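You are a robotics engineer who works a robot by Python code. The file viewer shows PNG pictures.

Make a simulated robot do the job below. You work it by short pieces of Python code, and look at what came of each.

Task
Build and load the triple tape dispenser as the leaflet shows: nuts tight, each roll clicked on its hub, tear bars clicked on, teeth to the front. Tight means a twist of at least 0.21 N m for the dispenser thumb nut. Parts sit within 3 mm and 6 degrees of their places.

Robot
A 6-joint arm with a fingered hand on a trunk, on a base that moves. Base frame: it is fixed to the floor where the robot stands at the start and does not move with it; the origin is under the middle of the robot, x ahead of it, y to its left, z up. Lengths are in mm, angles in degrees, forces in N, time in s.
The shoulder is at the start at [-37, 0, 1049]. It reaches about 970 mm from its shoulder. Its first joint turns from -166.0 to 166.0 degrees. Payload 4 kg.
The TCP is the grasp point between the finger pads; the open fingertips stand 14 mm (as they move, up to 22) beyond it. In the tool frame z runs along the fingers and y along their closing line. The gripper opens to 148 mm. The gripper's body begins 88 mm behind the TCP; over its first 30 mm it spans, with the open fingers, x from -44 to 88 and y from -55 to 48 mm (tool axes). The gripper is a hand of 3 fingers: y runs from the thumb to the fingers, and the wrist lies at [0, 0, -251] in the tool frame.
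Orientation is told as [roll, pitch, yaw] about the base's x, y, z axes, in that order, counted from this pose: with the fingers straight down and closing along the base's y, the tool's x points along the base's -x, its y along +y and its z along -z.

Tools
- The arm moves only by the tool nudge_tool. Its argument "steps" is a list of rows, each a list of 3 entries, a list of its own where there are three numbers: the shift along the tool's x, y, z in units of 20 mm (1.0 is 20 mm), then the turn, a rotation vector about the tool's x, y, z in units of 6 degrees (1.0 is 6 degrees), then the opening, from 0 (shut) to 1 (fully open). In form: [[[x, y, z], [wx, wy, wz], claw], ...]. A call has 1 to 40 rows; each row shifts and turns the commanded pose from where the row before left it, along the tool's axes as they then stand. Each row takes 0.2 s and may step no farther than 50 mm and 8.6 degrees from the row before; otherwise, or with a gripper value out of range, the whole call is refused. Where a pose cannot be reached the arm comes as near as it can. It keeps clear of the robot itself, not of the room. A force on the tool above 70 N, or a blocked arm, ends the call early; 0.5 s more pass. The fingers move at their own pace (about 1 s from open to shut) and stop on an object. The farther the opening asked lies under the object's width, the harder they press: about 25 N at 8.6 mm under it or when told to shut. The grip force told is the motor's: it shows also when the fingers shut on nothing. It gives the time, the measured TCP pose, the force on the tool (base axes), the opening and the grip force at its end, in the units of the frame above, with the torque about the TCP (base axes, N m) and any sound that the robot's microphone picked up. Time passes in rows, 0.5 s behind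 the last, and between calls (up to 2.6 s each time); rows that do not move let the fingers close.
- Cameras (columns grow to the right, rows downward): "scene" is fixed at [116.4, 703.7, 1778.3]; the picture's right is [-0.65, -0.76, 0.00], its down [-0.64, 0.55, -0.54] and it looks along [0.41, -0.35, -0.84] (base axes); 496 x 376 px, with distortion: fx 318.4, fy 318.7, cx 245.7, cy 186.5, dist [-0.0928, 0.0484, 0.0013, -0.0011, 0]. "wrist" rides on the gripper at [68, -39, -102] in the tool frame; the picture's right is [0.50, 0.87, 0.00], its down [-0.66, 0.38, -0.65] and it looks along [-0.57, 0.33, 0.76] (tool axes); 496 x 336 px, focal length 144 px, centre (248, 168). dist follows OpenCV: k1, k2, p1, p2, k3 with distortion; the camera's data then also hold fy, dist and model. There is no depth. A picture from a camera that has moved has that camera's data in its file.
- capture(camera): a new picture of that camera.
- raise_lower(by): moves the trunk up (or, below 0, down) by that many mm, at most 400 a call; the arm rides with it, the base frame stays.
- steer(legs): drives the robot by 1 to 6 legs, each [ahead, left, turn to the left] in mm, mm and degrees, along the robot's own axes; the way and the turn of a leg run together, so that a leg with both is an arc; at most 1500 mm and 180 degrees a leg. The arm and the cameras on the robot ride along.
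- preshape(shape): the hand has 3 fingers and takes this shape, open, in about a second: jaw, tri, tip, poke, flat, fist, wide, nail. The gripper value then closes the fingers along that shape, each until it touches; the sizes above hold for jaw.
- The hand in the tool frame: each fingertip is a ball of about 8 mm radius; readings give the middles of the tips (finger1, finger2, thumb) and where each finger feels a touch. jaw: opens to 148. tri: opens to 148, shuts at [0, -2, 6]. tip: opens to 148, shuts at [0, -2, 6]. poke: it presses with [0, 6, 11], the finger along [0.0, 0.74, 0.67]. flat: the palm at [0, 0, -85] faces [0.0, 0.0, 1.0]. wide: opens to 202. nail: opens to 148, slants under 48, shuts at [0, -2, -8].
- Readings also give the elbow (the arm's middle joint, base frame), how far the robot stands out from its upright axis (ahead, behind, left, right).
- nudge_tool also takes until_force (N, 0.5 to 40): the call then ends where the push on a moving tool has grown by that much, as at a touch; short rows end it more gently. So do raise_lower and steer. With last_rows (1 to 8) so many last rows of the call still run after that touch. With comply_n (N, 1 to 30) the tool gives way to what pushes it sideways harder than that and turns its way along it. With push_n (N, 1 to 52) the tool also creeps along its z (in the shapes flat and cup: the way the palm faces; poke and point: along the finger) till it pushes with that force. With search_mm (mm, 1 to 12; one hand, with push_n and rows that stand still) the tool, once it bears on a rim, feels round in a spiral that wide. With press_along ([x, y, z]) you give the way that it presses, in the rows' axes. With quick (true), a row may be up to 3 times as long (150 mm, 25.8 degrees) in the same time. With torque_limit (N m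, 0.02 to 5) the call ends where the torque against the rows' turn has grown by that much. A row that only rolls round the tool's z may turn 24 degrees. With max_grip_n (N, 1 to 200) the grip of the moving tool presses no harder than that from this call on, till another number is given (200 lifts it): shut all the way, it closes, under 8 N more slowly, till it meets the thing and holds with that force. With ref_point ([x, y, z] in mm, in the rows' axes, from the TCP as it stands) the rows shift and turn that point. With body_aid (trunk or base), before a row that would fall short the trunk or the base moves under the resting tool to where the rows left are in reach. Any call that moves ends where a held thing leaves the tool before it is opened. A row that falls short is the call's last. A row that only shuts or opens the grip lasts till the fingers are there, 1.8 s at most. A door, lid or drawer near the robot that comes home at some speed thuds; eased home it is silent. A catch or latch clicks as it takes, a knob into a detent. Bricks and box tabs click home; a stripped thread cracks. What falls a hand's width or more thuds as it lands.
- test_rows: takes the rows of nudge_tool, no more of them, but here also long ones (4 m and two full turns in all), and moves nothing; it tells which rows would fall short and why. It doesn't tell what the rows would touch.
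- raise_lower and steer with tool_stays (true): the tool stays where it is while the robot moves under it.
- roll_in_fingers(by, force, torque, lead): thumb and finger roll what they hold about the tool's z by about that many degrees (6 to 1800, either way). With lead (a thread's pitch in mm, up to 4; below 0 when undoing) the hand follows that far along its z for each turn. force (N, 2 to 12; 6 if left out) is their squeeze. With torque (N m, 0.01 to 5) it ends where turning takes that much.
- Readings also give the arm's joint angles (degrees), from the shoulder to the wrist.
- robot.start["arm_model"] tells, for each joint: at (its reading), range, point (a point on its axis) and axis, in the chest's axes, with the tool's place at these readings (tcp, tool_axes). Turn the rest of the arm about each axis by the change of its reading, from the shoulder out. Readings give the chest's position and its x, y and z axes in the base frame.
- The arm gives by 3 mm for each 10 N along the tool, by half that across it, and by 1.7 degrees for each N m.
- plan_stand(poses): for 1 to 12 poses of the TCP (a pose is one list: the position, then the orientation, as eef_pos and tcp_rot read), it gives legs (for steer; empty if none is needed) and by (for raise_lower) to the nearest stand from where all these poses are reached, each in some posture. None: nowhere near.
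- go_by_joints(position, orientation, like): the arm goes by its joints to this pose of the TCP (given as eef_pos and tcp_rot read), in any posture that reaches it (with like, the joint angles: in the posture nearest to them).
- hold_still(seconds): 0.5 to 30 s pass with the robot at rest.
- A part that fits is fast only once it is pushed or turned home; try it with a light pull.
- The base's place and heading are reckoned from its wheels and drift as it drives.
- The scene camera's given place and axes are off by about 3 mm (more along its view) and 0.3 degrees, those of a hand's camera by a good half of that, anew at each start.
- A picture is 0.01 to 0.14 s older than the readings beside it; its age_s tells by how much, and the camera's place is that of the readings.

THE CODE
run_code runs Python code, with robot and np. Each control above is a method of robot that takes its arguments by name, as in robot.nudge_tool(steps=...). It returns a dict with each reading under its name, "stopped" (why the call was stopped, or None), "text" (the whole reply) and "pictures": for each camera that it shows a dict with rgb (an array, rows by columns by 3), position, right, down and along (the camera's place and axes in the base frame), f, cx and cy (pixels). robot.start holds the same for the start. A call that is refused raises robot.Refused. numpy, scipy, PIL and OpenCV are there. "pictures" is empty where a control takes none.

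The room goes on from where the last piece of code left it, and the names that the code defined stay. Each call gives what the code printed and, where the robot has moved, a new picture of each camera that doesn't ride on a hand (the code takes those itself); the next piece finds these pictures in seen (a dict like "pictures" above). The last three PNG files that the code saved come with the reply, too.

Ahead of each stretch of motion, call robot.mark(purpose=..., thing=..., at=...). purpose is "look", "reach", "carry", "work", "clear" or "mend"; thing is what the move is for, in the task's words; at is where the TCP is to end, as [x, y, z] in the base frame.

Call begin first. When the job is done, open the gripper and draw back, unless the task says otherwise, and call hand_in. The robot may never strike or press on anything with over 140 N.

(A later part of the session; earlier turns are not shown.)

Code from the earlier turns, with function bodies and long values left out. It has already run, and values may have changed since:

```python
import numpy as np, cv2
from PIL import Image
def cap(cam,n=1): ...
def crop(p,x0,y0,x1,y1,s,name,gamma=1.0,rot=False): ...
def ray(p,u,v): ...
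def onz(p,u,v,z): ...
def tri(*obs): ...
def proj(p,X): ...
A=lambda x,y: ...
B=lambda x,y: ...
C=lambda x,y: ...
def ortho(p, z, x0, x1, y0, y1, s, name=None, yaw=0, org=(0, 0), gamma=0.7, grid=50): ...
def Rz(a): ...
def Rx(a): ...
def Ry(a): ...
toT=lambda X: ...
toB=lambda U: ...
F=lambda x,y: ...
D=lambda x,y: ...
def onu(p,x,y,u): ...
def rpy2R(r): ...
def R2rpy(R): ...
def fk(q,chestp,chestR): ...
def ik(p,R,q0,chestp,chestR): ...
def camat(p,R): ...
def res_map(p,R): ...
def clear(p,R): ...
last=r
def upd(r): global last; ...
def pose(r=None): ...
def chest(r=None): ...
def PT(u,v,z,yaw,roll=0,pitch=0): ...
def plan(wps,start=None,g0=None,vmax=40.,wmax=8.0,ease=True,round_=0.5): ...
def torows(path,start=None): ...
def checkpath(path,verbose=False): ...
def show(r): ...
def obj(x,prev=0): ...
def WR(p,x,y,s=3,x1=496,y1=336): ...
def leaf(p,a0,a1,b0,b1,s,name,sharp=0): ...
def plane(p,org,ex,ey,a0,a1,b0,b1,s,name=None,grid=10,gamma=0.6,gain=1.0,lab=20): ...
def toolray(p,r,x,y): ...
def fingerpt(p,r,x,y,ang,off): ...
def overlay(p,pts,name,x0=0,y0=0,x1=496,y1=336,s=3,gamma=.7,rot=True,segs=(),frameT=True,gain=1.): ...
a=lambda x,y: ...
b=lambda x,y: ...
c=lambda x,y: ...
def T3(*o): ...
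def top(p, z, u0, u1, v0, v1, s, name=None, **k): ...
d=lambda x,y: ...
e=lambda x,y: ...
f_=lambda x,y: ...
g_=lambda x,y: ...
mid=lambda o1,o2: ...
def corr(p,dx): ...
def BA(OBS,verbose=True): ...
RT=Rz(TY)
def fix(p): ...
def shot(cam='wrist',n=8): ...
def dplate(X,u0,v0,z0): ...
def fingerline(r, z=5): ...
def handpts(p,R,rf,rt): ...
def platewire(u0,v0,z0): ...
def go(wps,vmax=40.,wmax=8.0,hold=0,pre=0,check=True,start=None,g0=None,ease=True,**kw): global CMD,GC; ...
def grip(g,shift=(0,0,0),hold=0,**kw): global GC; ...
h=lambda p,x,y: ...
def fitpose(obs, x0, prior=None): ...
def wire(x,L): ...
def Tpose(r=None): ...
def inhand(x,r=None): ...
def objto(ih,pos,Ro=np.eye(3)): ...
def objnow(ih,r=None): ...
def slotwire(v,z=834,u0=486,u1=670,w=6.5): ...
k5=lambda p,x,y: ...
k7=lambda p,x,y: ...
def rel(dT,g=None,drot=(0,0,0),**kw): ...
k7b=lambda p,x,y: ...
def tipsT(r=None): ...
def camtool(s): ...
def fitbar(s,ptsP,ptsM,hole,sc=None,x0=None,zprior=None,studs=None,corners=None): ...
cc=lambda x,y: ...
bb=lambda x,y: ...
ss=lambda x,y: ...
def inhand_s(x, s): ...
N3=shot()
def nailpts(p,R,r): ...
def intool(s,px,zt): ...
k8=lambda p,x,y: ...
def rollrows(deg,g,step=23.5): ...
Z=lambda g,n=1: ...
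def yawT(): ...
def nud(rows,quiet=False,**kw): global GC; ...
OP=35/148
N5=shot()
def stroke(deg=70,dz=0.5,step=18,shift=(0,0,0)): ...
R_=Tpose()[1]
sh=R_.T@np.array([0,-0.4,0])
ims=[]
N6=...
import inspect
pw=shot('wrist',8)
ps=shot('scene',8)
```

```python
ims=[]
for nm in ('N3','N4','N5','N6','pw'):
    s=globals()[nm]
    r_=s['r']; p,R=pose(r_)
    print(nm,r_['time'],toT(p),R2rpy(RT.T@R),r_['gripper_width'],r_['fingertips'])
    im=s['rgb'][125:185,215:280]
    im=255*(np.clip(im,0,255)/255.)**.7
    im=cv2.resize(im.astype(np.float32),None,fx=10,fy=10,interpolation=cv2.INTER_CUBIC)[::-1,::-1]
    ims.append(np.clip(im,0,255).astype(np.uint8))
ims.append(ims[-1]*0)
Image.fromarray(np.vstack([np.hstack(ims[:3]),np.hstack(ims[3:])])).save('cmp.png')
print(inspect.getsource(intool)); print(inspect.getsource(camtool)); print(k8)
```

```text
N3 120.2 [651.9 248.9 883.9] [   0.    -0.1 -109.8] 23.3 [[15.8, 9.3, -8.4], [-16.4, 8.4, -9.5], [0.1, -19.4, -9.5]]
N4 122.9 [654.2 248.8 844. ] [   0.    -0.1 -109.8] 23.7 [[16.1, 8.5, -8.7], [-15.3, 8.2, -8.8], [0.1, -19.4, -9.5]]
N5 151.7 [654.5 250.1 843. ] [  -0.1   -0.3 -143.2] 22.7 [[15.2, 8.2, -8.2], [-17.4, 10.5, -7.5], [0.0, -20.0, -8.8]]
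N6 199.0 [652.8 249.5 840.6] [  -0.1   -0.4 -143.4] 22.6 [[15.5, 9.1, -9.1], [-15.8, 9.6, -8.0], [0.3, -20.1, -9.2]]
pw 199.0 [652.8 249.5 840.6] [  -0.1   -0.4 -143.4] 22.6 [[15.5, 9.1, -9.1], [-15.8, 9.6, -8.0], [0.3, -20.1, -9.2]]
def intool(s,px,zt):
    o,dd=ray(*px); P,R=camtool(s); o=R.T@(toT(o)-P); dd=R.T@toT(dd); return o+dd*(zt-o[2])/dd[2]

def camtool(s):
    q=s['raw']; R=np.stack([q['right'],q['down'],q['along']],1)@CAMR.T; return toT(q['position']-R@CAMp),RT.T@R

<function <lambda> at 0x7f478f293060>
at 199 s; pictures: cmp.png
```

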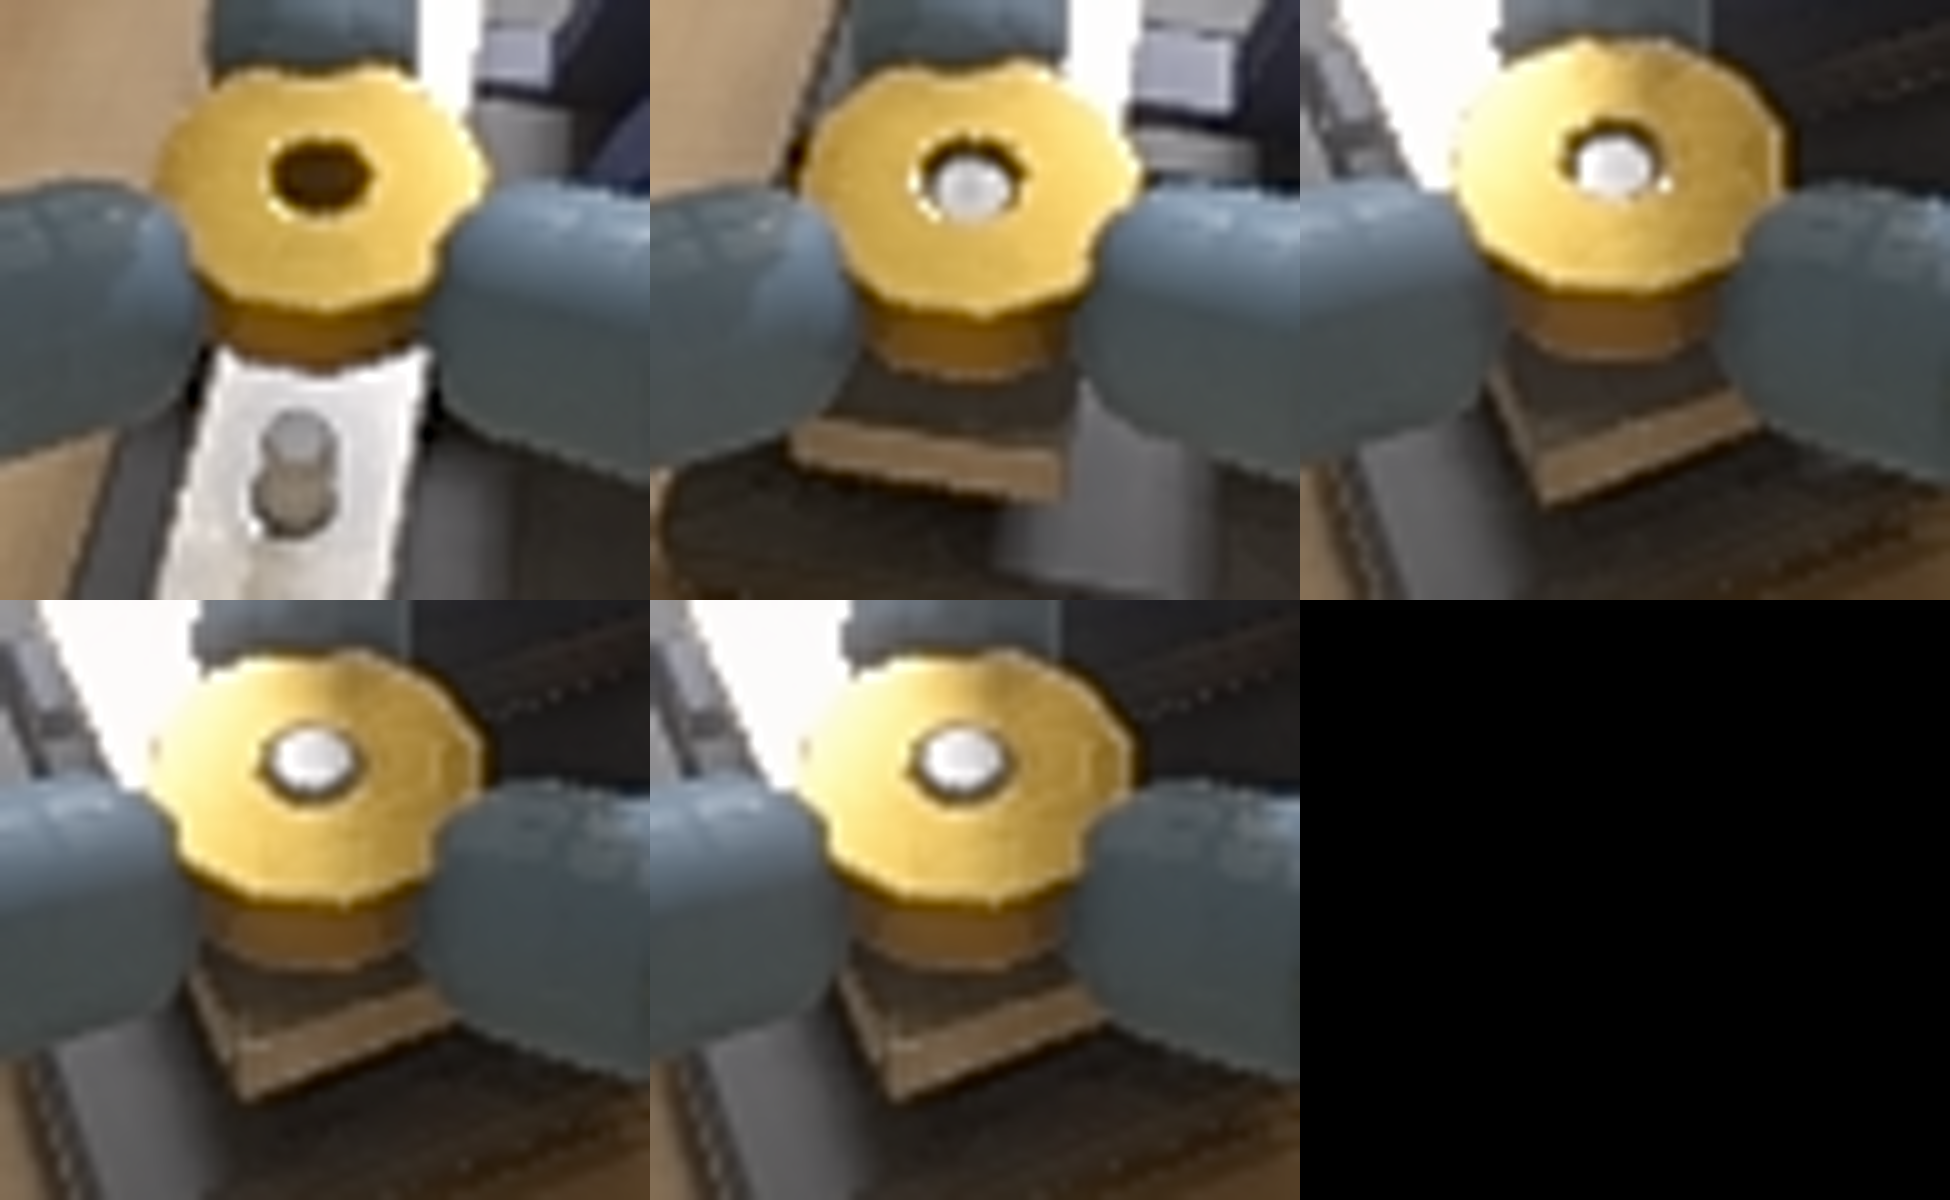

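```python
robot.mark(purpose='work',thing='thumb nut on the left stud',at=toB([652.3,249,840.6]).tolist())
def recentre():
    p,R=pose(); F_=np.array(last['wrist_force']); d_=np.clip(F_*0.12,-0.8,0.8); d_[2]=0
    return R.T@d_
for k_ in range(3):
    rows=stroke(70,0.0,18,recentre())+stroke(70,0.0,18)
    r=nud(rows,torque_limit=0.12,max_grip_n=10)
    if r['stopped']: break
N7=shot(); crop(N7,215,125,280,185,14,'w2.png',.7,True)
```

```text
t 208.1 T: [652.2 249.6 841.7] rpyT [   0.2   -0.6 -143.3] F [0.2 0.1 0.6] M [0.0, 0.01, 0.03] w 22.9 ff 7.2 q [0.7, 40.3, 0.0, 111.1, -1.4, 23.8, 51.3]
    fingertips: [[16.7, 8.4, -7.6], [-16.4, 8.4, -9.0], [0.3, -20.1, -9.2]]
    touch: [[12.2, 4.6, -8.6], [-11.9, 4.5, -8.5], [0.2, -13.9, -10.0]]
    joints allow a turn about the tool's z of: [120.0, -220.0]
    stops so far: 1
t 216.8 T: [652.4 249.3 841.6] rpyT [   0.3   -0.4 -143.1] F [-0.  -0.9 -0.2] M [0.05, 0.01, 0.0] w 23.7 ff 7.3 q [0.8, 40.3, 0.0, 111.3, -1.0, 23.5, 50.7]
    fingertips: [[16.4, 9.0, -9.2], [-16.4, 8.4, -9.0], [0.3, -20.1, -9.2]]
    touch: [[12.9, 5.2, -9.2], [-12.2, 5.6, -9.0], [0.4, -13.7, -8.6]]
    joints allow a turn about the tool's z of: [120.0, -220.0]
    stops so far: 1
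t 224.4 T: [652.8 248.6 842.9] rpyT [   0.    -0.5 -143.2] F [ 1.1 -0.7 -0.4] M [-0.0, -0.02, 0.04] w 24.6 ff 6.6 q [0.8, 40.2, 0.0, 111.0, -0.5, 24.1, 50.3]
    fingertips: [[15.1, 10.0, -8.8], [-15.8, 9.4, -9.0], [0.3, -20.1, -9.2]]
    touch: [[12.5, 5.5, -8.2], [-12.9, 4.9, -9.7], [0.1, -13.9, -8.9]]
    joints allow a turn about the tool's z of: [120.0, -220.0]
    stops so far: 1
at 224 s; pictures: scene, w2.png
```

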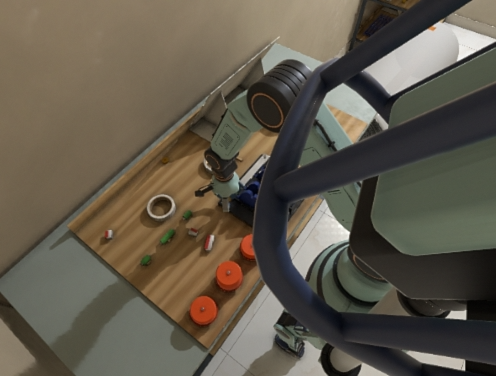

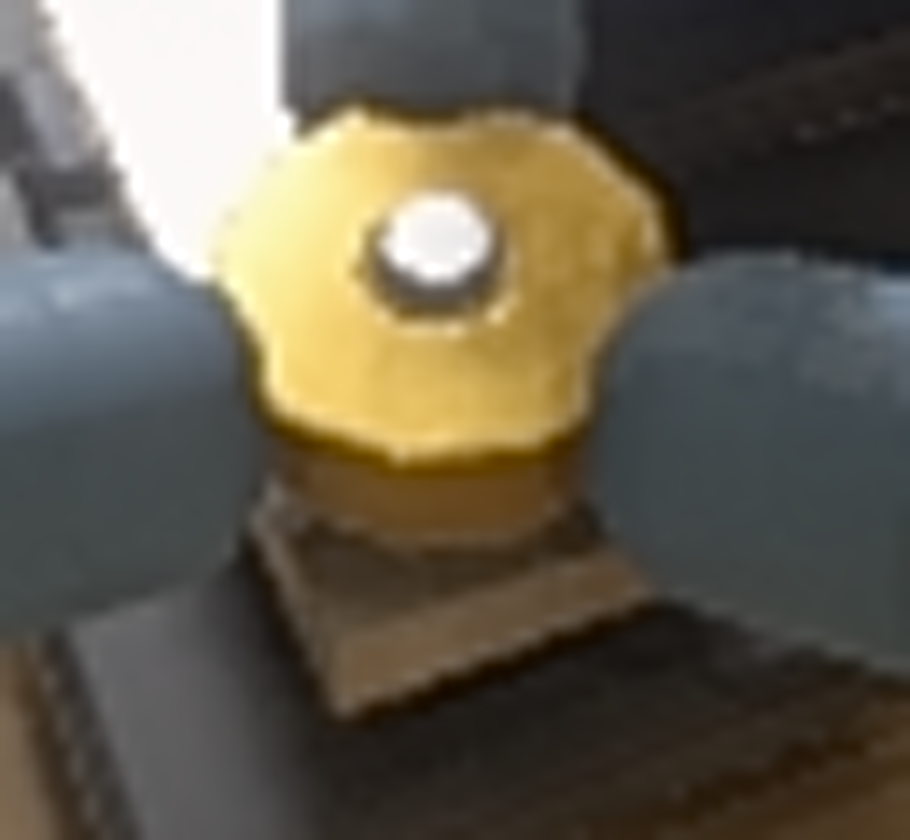

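```python
def recentre(zt=841.4):
    p,R=pose(); F_=np.array(last['wrist_force']); d_=np.clip(F_*0.12,-0.8,0.8); d_[2]=np.clip((zt-p[2])*0.7,-1,1)
    return R.T@d_
for k_ in range(2):
    rows=stroke(70,0.0,18,recentre())+stroke(70,0.0,18)
    r=nud(rows,torque_limit=0.12,max_grip_n=10)
    if r['stopped']: break
N8=shot(); crop(N8,215,125,280,185,14,'w2.png',.7,True)
```

```text
t 232.8 T: [652.  248.9 839.7] rpyT [   0.3   -0.6 -143.1] F [ 0.2 -0.5  0.3] M [0.04, 0.05, 0.04] w 23.9 ff 7.4 q [0.7, 40.5, 0.0, 111.1, -1.3, 23.5, 51.0]
    fingertips: [[16.8, 8.9, -9.1], [-14.0, 9.2, -8.7], [0.3, -20.1, -9.2]]
    touch: [[12.9, 4.9, -8.3], [-10.6, 5.5, -8.8], [0.1, -13.7, -8.6]]
    joints allow a turn about the tool's z of: [120.0, -220.0]
    stops so far: 1
t 241.2 T: [652.3 248.2 841.2] rpyT [   0.1   -0.7 -143.2] F [-0.  -0.1  0.4] M [0.0, 0.02, 0.05] w 23.9 ff 6.0 q [0.8, 40.4, 0.0, 111.0, -1.0, 24.0, 50.8]
    fingertips: [[15.7, 9.3, -9.3], [-15.9, 8.9, -9.3], [0.3, -20.1, -9.2]]
    touch: [[12.1, 4.9, -9.0], [-11.0, 4.2, -9.1], [0.5, -13.9, -9.6]]
    joints allow a turn about the tool's z of: [120.0, -220.0]
    stops so far: 1
at 241 s; pictures: scene, w2.png
```

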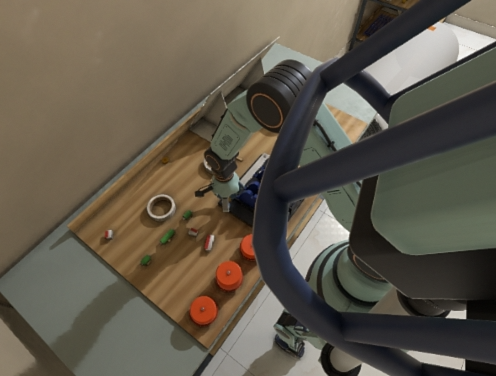

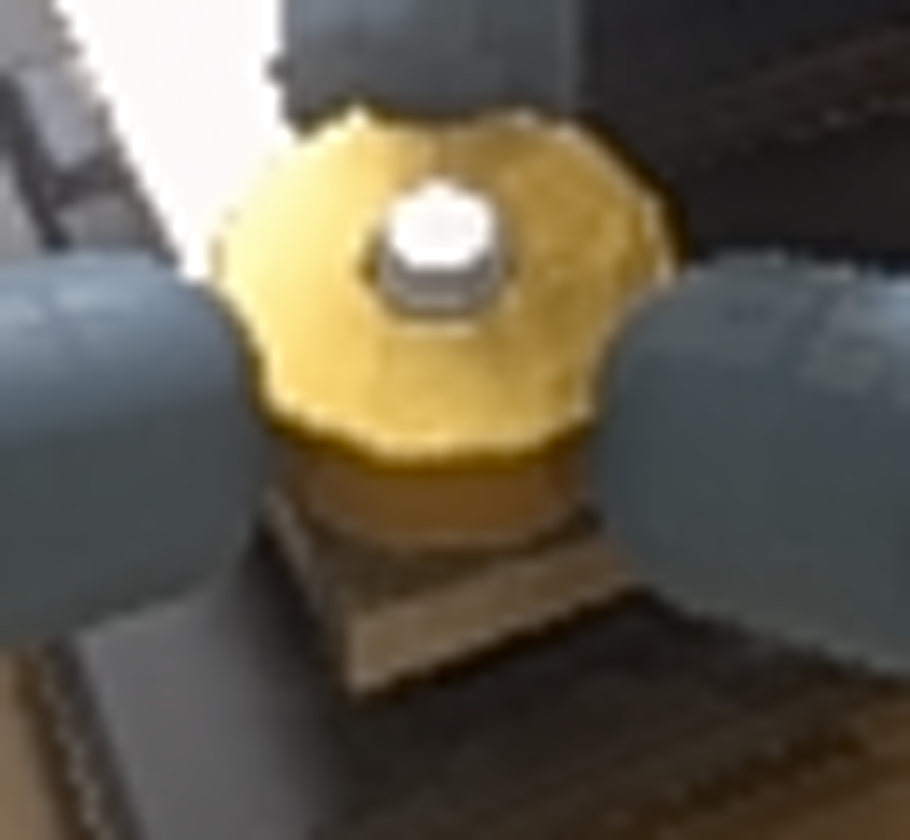

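```python
def stroke2(deg=70,step=12,shift=(0,0,0),wait=3):
    back=rollrows(-deg,OP,18); fw=rollrows(deg,0,step)
    back[0][0]=[shift[0]/20,shift[1]/20,shift[2]/20]
    return Z(OP)+back+Z(0,wait)+fw
r=nud(stroke2(70,12,recentre(841.0)),torque_limit=0.15,max_grip_n=22)
if not r['stopped']:
    r=nud(stroke2(70,12,recentre(841.0)),torque_limit=0.15,max_grip_n=22)
N9=shot(); crop(N9,215,125,280,185,14,'w2.png',.7,True)
```

```text
t 245.8 T: [652.6 248.6 841.1] rpyT [  -0.1   -0.4 -143.1] F [-3.3 -2.7  0.1] M [-0.05, 0.02, 0.03] w 21.9 ff 21.9 q [0.9, 40.4, 0.0, 111.2, -0.3, 23.6, 49.9]
    fingertips: [[15.7, 9.3, -9.3], [-16.5, 7.9, -8.6], [0.3, -19.3, -8.3]]
    touch: [[12.2, 5.8, -8.8], [-9.9, 8.1, -5.5], [0.4, -15.0, -7.4]]
    joints allow a turn about the tool's z of: [120.0, -220.0]
    stops so far: 1
t 250.9 T: [652.6 248.8 841.4] rpyT [  -0.1   -0.6 -143.3] F [-2.2 -1.4  1. ] M [0.04, 0.04, -0.01] w 22.8 ff 22.7 q [0.8, 40.3, 0.0, 111.2, -0.7, 23.8, 50.5]
    fingertips: [[16.9, 10.2, -9.0], [-14.5, 9.3, -9.3], [0.3, -19.3, -8.3]]
    touch: [[13.5, 6.3, -5.9], [-11.8, 3.6, -5.4], [-2.1, -14.3, -5.9]]
    joints allow a turn about the tool's z of: [120.0, -220.0]
    stops so far: 1
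at 251 s; pictures: scene, w2.png
```

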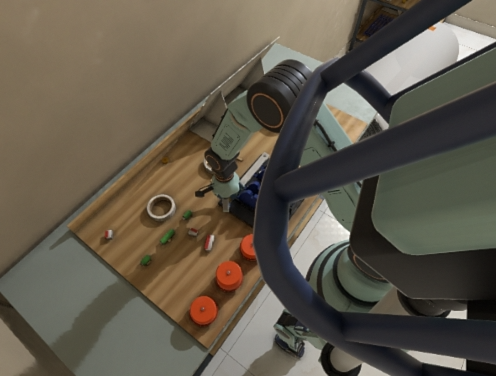

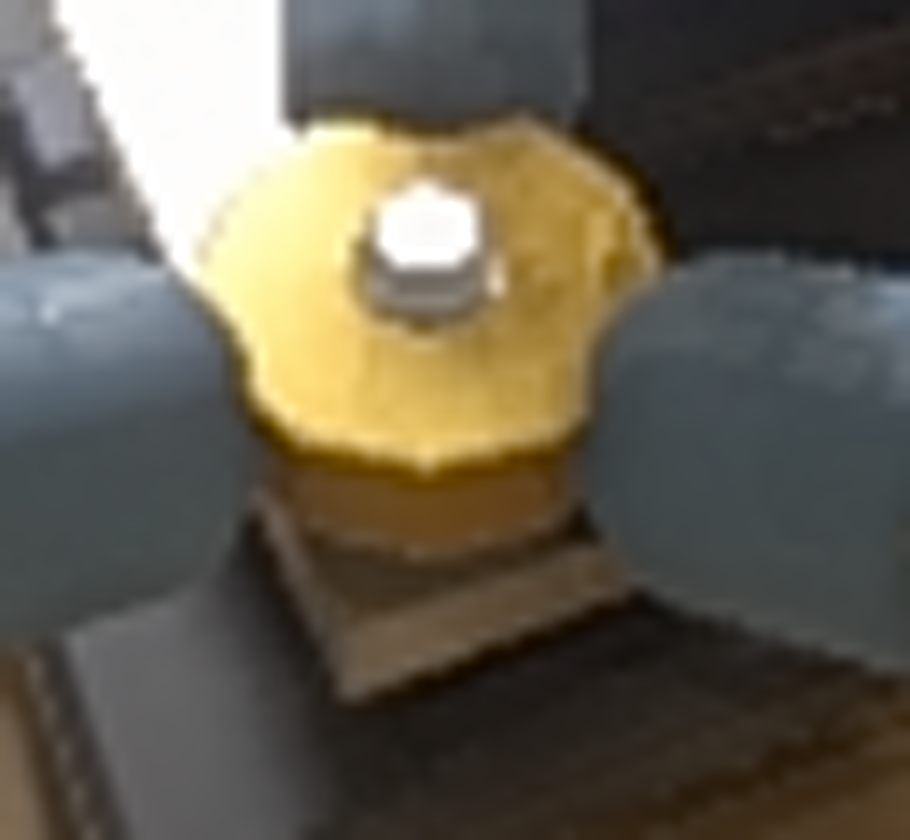

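```python
for k_ in range(3):
    r=nud(stroke2(70,14,recentre(841.0),2)+stroke2(70,14,(0,0,0),2),torque_limit=0.15,max_grip_n=22)
    if r['stopped']: break
N9=shot(); crop(N9,215,125,280,185,14,'w2.png',.7,True)
```

```text
t 259.4 T: [652.7 248.9 841.5] rpyT [  -0.1   -0.5 -143.1] F [-1.9  2.1 -0.5] M [0.02, -0.01, 0.04] w 23.1 ff 21.1 q [0.9, 40.3, 0.0, 111.1, -0.5, 23.8, 50.0]
    fingertips: [[16.9, 10.2, -9.0], [-14.5, 9.3, -9.3], [0.3, -19.3, -8.3]]
    touch: [[12.1, 6.9, -8.1], [-11.6, 4.6, -6.6], [-1.3, -14.1, -5.9]]
    joints allow a turn about the tool's z of: [120.0, -220.0]
    stops so far: 1
t 267.7 T: [652.2 249.3 839.9] rpyT [  -0.1   -0.5 -143.3] F [-1.   2.7  0.4] M [0.04, 0.0, 0.02] w 23.1 ff 16.4 q [0.9, 40.4, 0.0, 111.1, -0.2, 23.8, 50.1]
    fingertips: [[16.8, 9.2, -9.3], [-15.5, 9.0, -8.6], [0.3, -19.3, -8.3]]
    touch: [[12.8, 8.8, -6.8], [-11.3, 5.2, -6.2], [-2.2, -13.9, -5.8]]
    joints allow a turn about the tool's z of: [120.0, -220.0]
    stops so far: 1
t 276.6 T: [651.4 249.8 841.7] rpyT [   0.1   -0.6 -143.4] F [0.5 0.2 0.2] M [0.04, -0.01, 0.04] w 22.9 ff 15.2 q [0.7, 40.3, 0.0, 111.1, -0.9, 23.9, 50.9]
    fingertips: [[16.8, 9.2, -9.3], [-14.8, 8.8, -8.8], [0.3, -19.3, -8.3]]
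    touch: [[11.7, 7.7, -5.9], [-11.1, 6.1, -7.5], [-1.9, -14.5, -5.8]]
    joints allow a turn about the tool's z of: [120.0, -220.0]
    stops so far: 1
at 277 s; pictures: scene, w2.png
```

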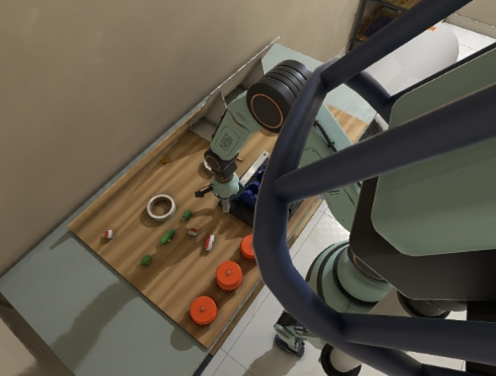

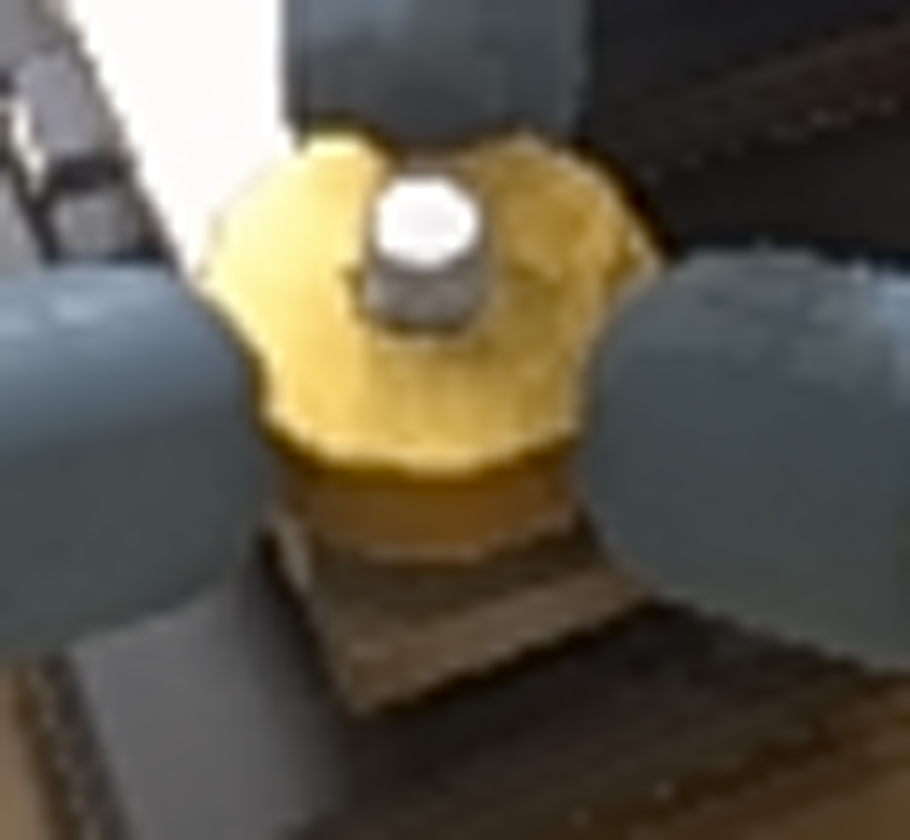

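```python
def circ(c,r_,n=40,ax='z'):
    t=np.linspace(0,2*np.pi,n); c=np.array(c,float)
    if ax=='z': return c+np.stack([r_*np.cos(t),r_*np.sin(t),0*t],1)
    if ax=='v': return c+np.stack([r_*np.cos(t),0*t,r_*np.sin(t)],1)
crop(N3,225,100,270,150,20,'a.png',.8,True)
crop(N9,190,100,305,200,10,'b.png',.6,True)
crop(N6,190,100,305,200,10,'c.png',.6,True)
for s in (N3,N6,N9): print(camtool(s)[0], toT(s['position']))
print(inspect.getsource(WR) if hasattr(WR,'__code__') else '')
```

```text
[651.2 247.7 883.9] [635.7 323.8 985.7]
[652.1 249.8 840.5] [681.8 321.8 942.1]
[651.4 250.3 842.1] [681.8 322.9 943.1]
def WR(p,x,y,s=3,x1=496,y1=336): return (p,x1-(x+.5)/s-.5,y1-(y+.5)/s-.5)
at 277 s; pictures: a.png, b.png, c.png
```

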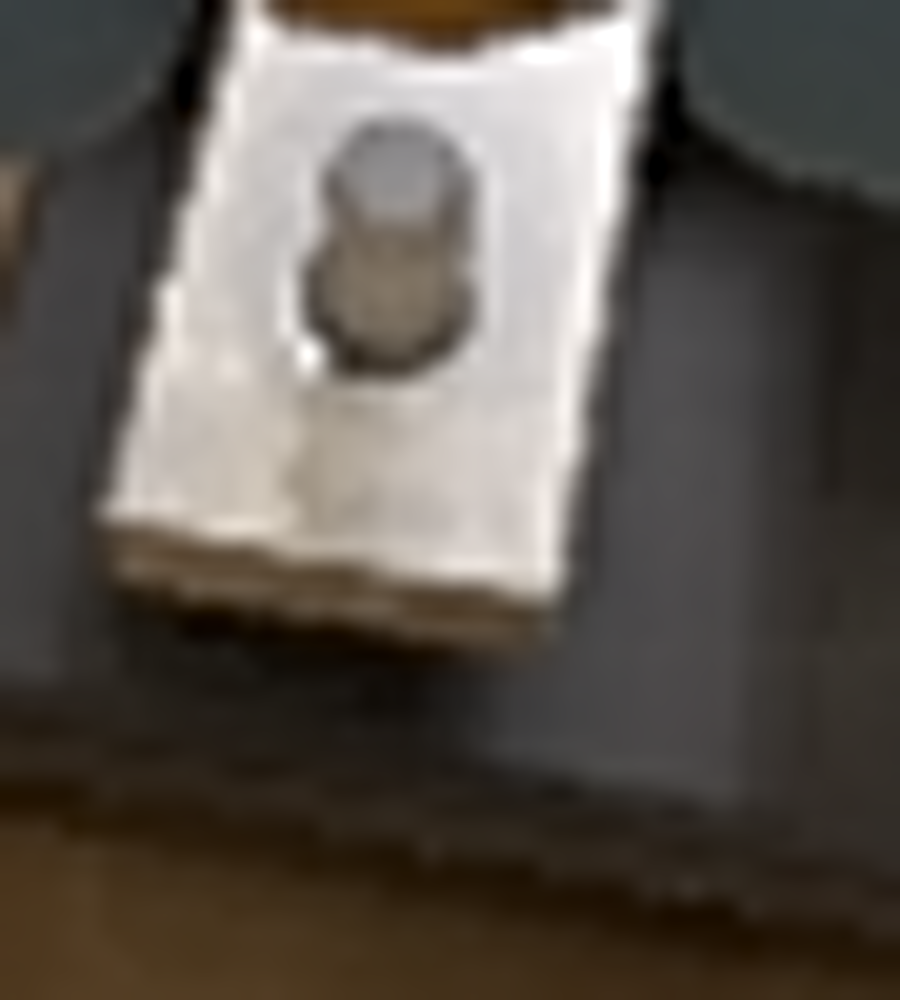

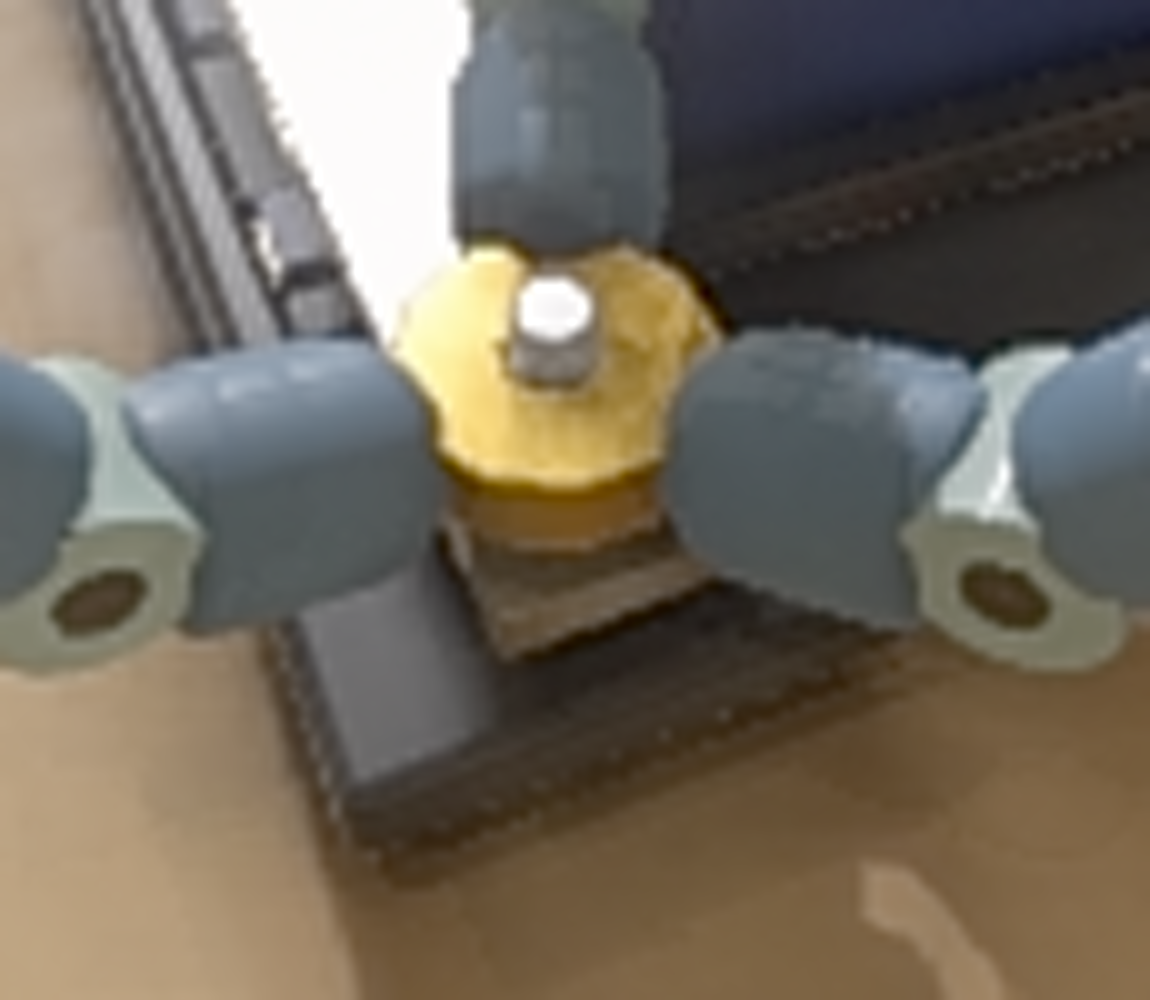

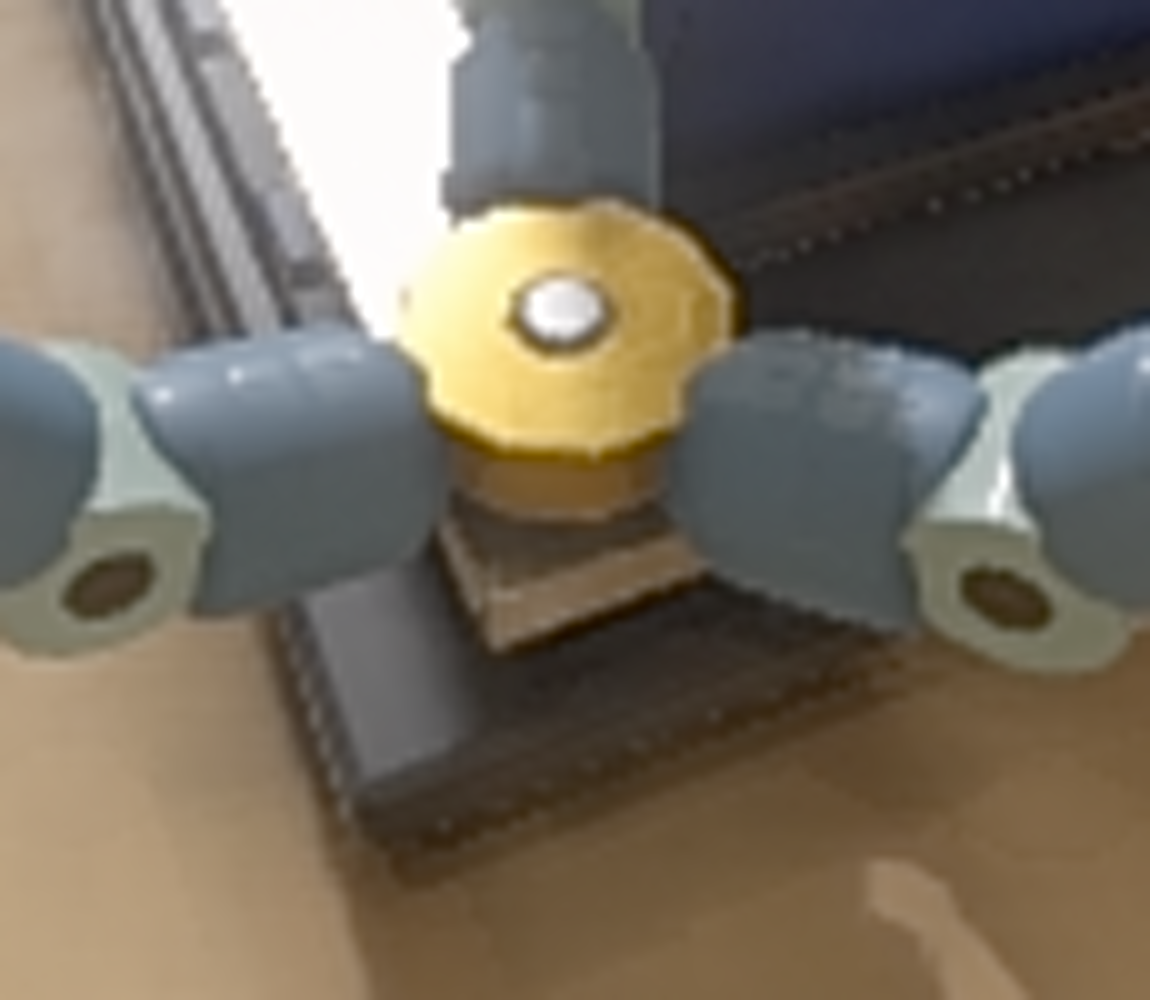

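```python
for k_ in range(3):
    r=nud(stroke2(70,12,recentre(840.8),2),torque_limit=0.15,max_grip_n=22)
    if r['stopped']: break
N10=shot(); crop(N10,190,100,305,200,10,'b.png',.6,True)
```

```text
t 281.5 T: [652.1 248.7 840.2] rpyT [   0.2   -0.5 -143.3] F [-1.3 -0.4  0.1] M [0.06, -0.02, 0.04] w 22.4 ff 22.3 q [0.7, 40.4, 0.0, 111.2, -1.0, 23.5, 50.9]
    fingertips: [[16.0, 9.0, -9.0], [-15.4, 9.6, -9.1], [0.3, -19.3, -8.3]]
    touch: [[13.3, 3.6, -3.8], [-11.8, 6.0, -7.0], [2.3, -13.6, -5.5]]
    joints allow a turn about the tool's z of: [120.0, -220.0]
    stops so far: 1
t 286.4 T: [651.5 249.2 840.6] rpyT [  -0.1   -0.5 -143.2] F [0.3 0.1 1. ] M [0.01, -0.02, 0.0] w 22.9 ff 15.3 q [0.7, 40.4, 0.0, 111.1, -0.6, 23.8, 50.4]
    fingertips: [[16.8, 8.7, -8.1], [-15.4, 9.6, -9.1], [0.3, -19.3, -8.3]]
    touch: [[11.4, 9.0, -3.0], [-10.7, 8.1, -5.8], [-1.8, -14.5, -6.3]]
    joints allow a turn about the tool's z of: [120.0, -220.0]
    stops so far: 1
t 291.7 T: [651.1 249.  840.4] rpyT [   0.    -0.5 -143.2] F [ 2.3  1.7 -2.5] M [0.06, 0.04, -0.01] w 22.6 ff 21.9 q [0.7, 40.3, 0.0, 111.4, -0.7, 23.5, 50.4]
    fingertips: [[16.5, 10.0, -7.7], [-15.4, 9.6, -9.1], [-0.2, -17.8, -9.2]]
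    touch: [[12.6, 4.6, -5.1], [-11.1, 6.2, -5.6], [1.7, -12.1, -5.4]]
    joints allow a turn about the tool's z of: [120.0, -220.0]
    stops so far: 1
at 292 s; pictures: scene, b.png
```

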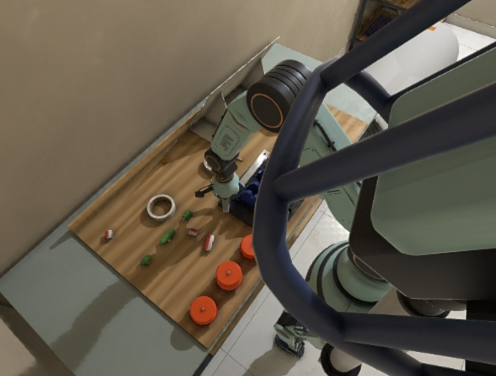

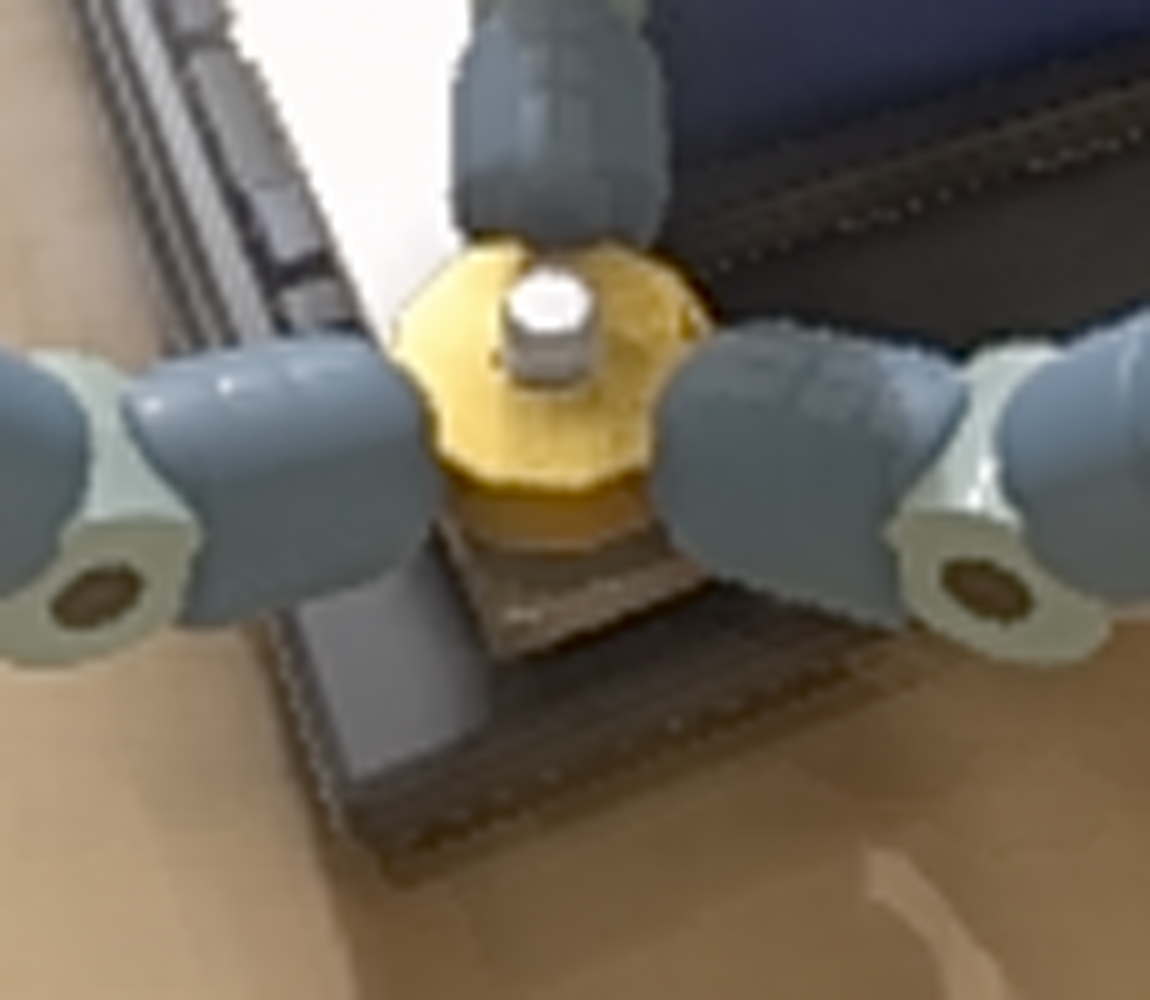

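```python
ims=[]
for s in (N5,N6,N8,N9,N10):
    im=s['rgb'][200:275,260:320]
    im=255*(np.clip(im,0,255)/255.)**1.0
    im=cv2.resize(im.astype(np.float32),None,fx=10,fy=10,interpolation=cv2.INTER_CUBIC)[::-1,::-1]
    ims.append(np.clip(im,0,255).astype(np.uint8))
ims.append(ims[-1]*0)
Image.fromarray(np.vstack([np.hstack(ims[:3]),np.hstack(ims[3:])])).save('cmp.png')
crop(N10,0,0,496,336,3,'w.png',.7,True)
```

```text
at 292 s; pictures: cmp.png, w.png
```

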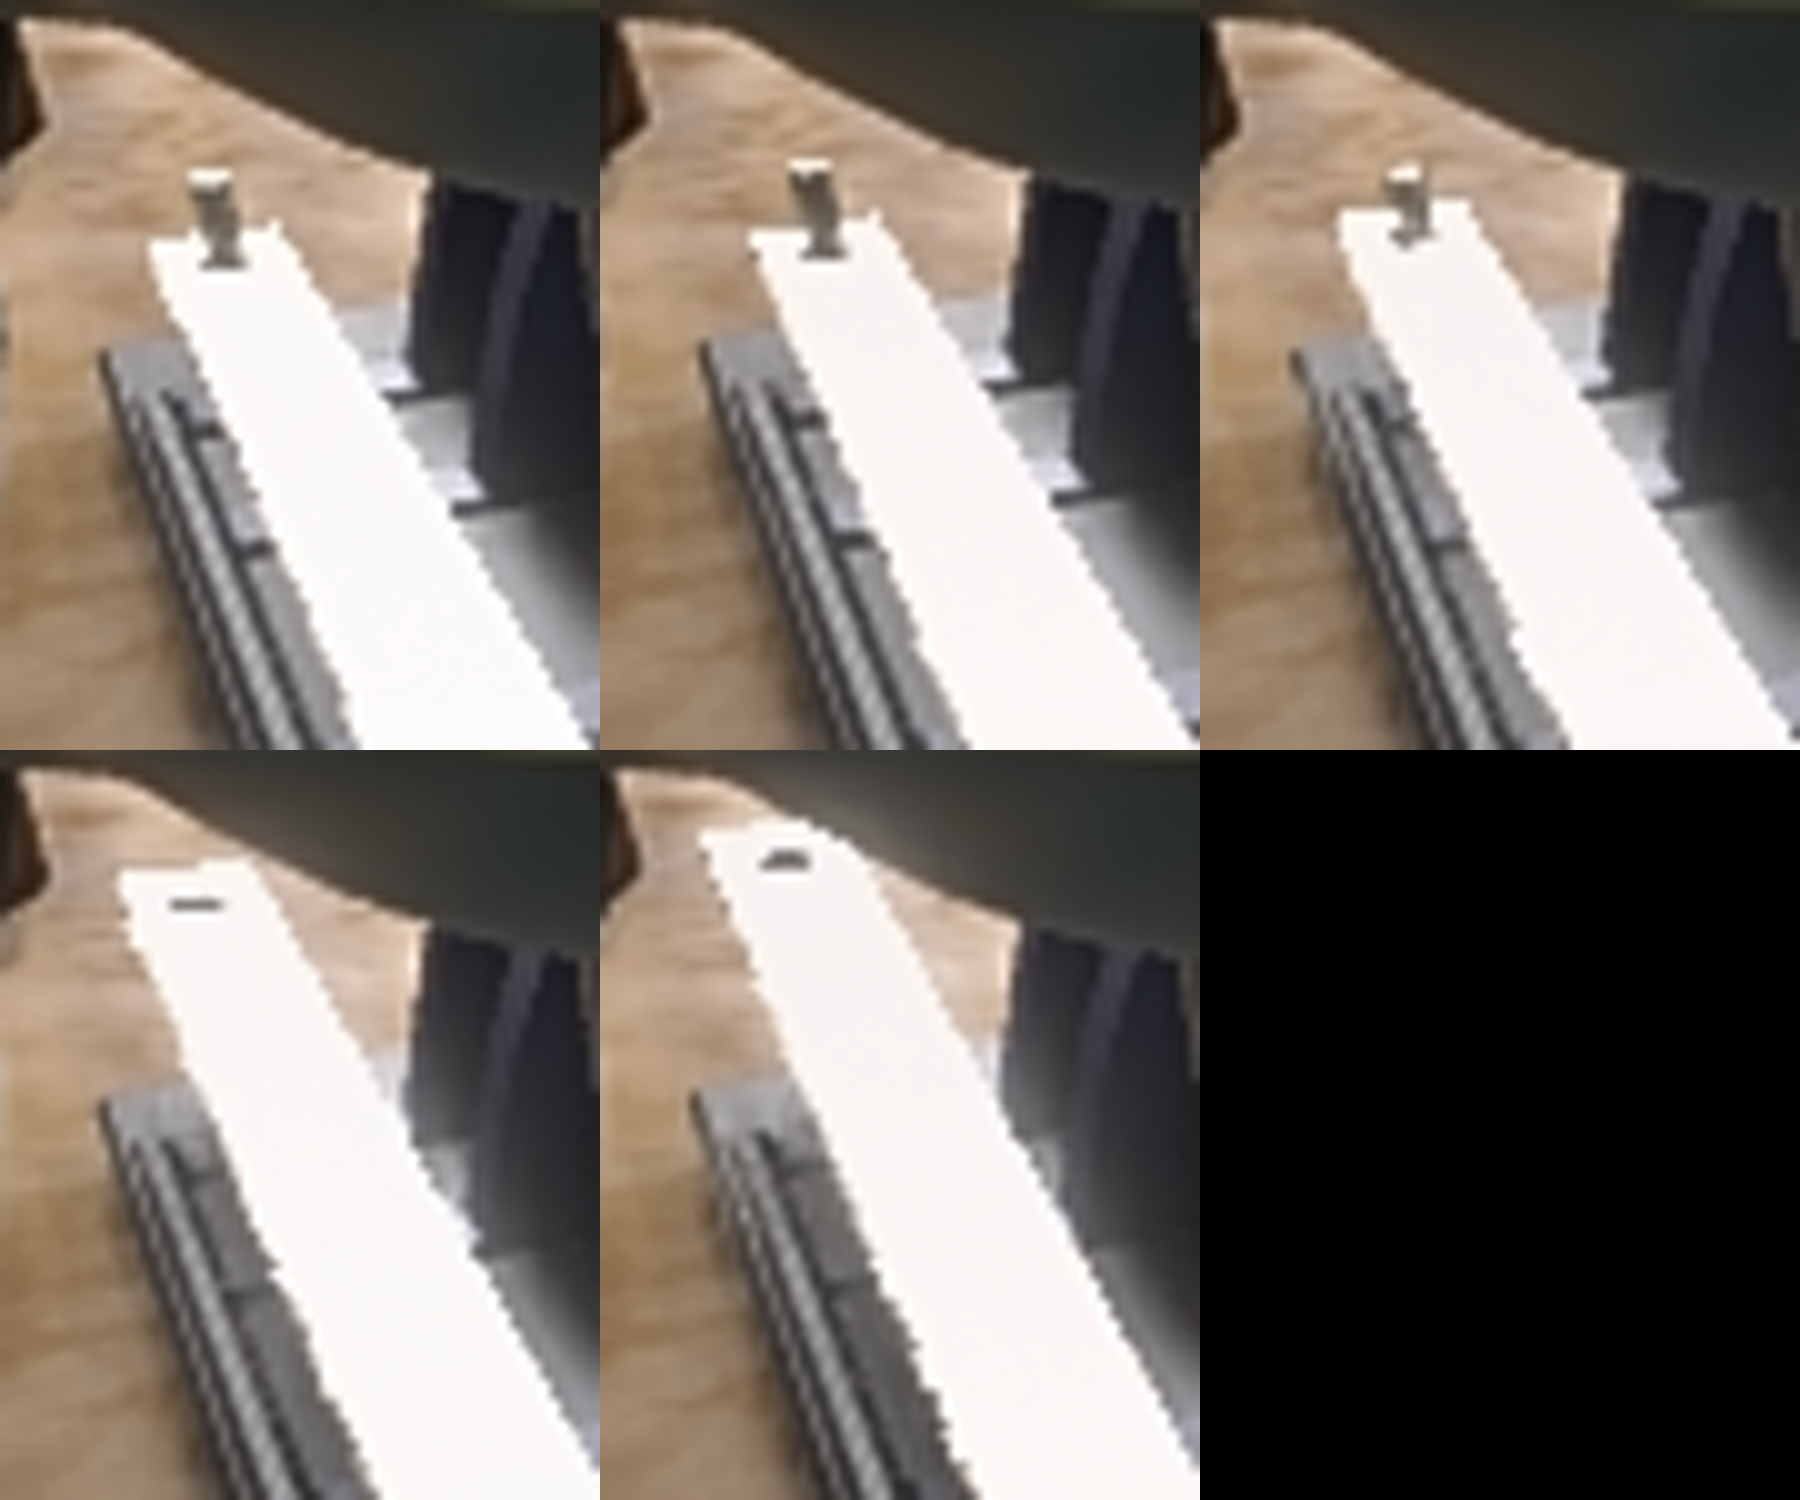

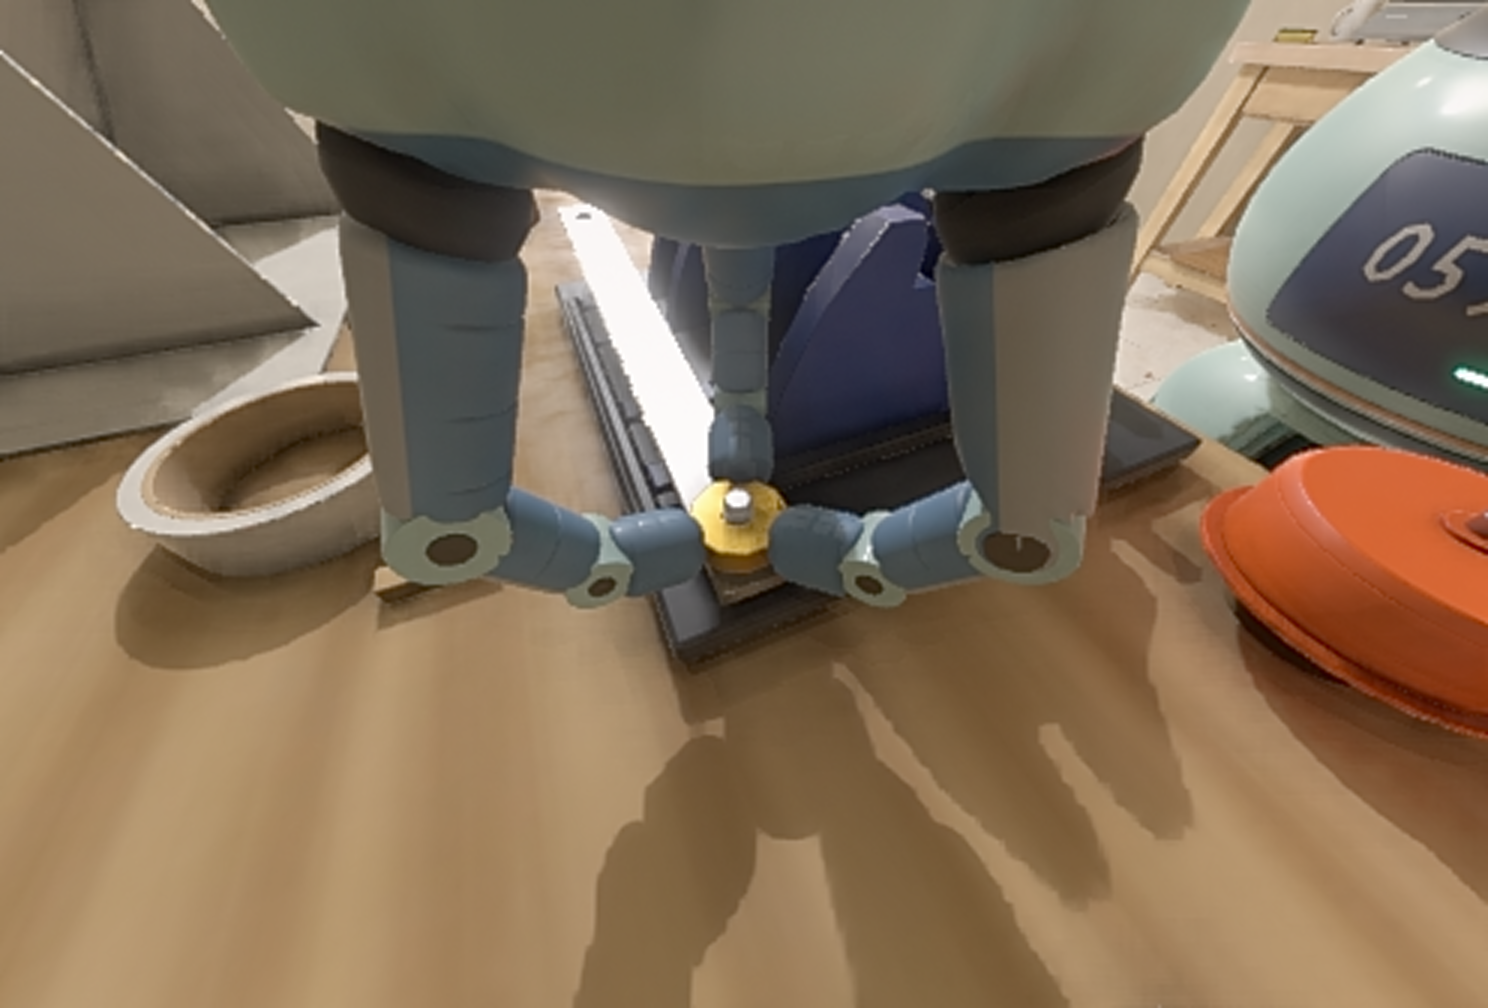

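```python
def onv(s,px,v0):
    o,dd=ray(*px); o=toT(o); dd=toT(dd); return o+dd*(v0-o[1])/dd[1]
kk=lambda s,x,y: WR(s,x,y,10,320,275)
for nm,s,pp in (('N5',N5,[(223,263),(210,178),(150,243),(280,233),(102,350)]),('N6',N6,[(225,253),(212,167),(150,235),(280,224),(102,343)]),('N8',N8,[(212,238),(205,172),(140,212),(268,203),(95,352)]),('N9',N9,[(197,154),(197,154),(120,123),(248,112),(102,352)]),('N10',N10,[(186,111),(186,111),(102,82),(232,70),(95,347)])):
    print(nm,[onv(s,kk(s,*q),v0).round(1).tolist() for q,v0 in zip(pp,(19.4,19.4,5,5,-5))])
```

```text
N5 [[653.1, 19.4, 842.0], [652.0, 19.4, 855.9], [664.2, 5.0, 842.3], [639.8, 5.0, 840.9], [678.2, -5.0, 821.0]]
N6 [[651.0, 19.4, 839.6], [649.8, 19.4, 853.7], [662.4, 5.0, 839.7], [638.0, 5.0, 838.4], [676.5, -5.0, 818.3]]
N8 [[654.1, 19.4, 846.2], [652.7, 19.4, 856.7], [664.5, 5.0, 847.4], [641.0, 5.0, 846.2], [679.6, -5.0, 820.7]]
N9 [[651.6, 19.4, 858.7], [651.6, 19.4, 858.7], [662.3, 5.0, 860.9], [639.4, 5.0, 860.4], [676.6, -5.0, 819.3]]
N10 [[654.5, 19.4, 863.4], [654.5, 19.4, 863.4], [666.2, 5.0, 865.4], [643.6, 5.0, 865.1], [680.6, -5.0, 818.7]]
at 292 s; pictures: none, as the robot has not moved
```

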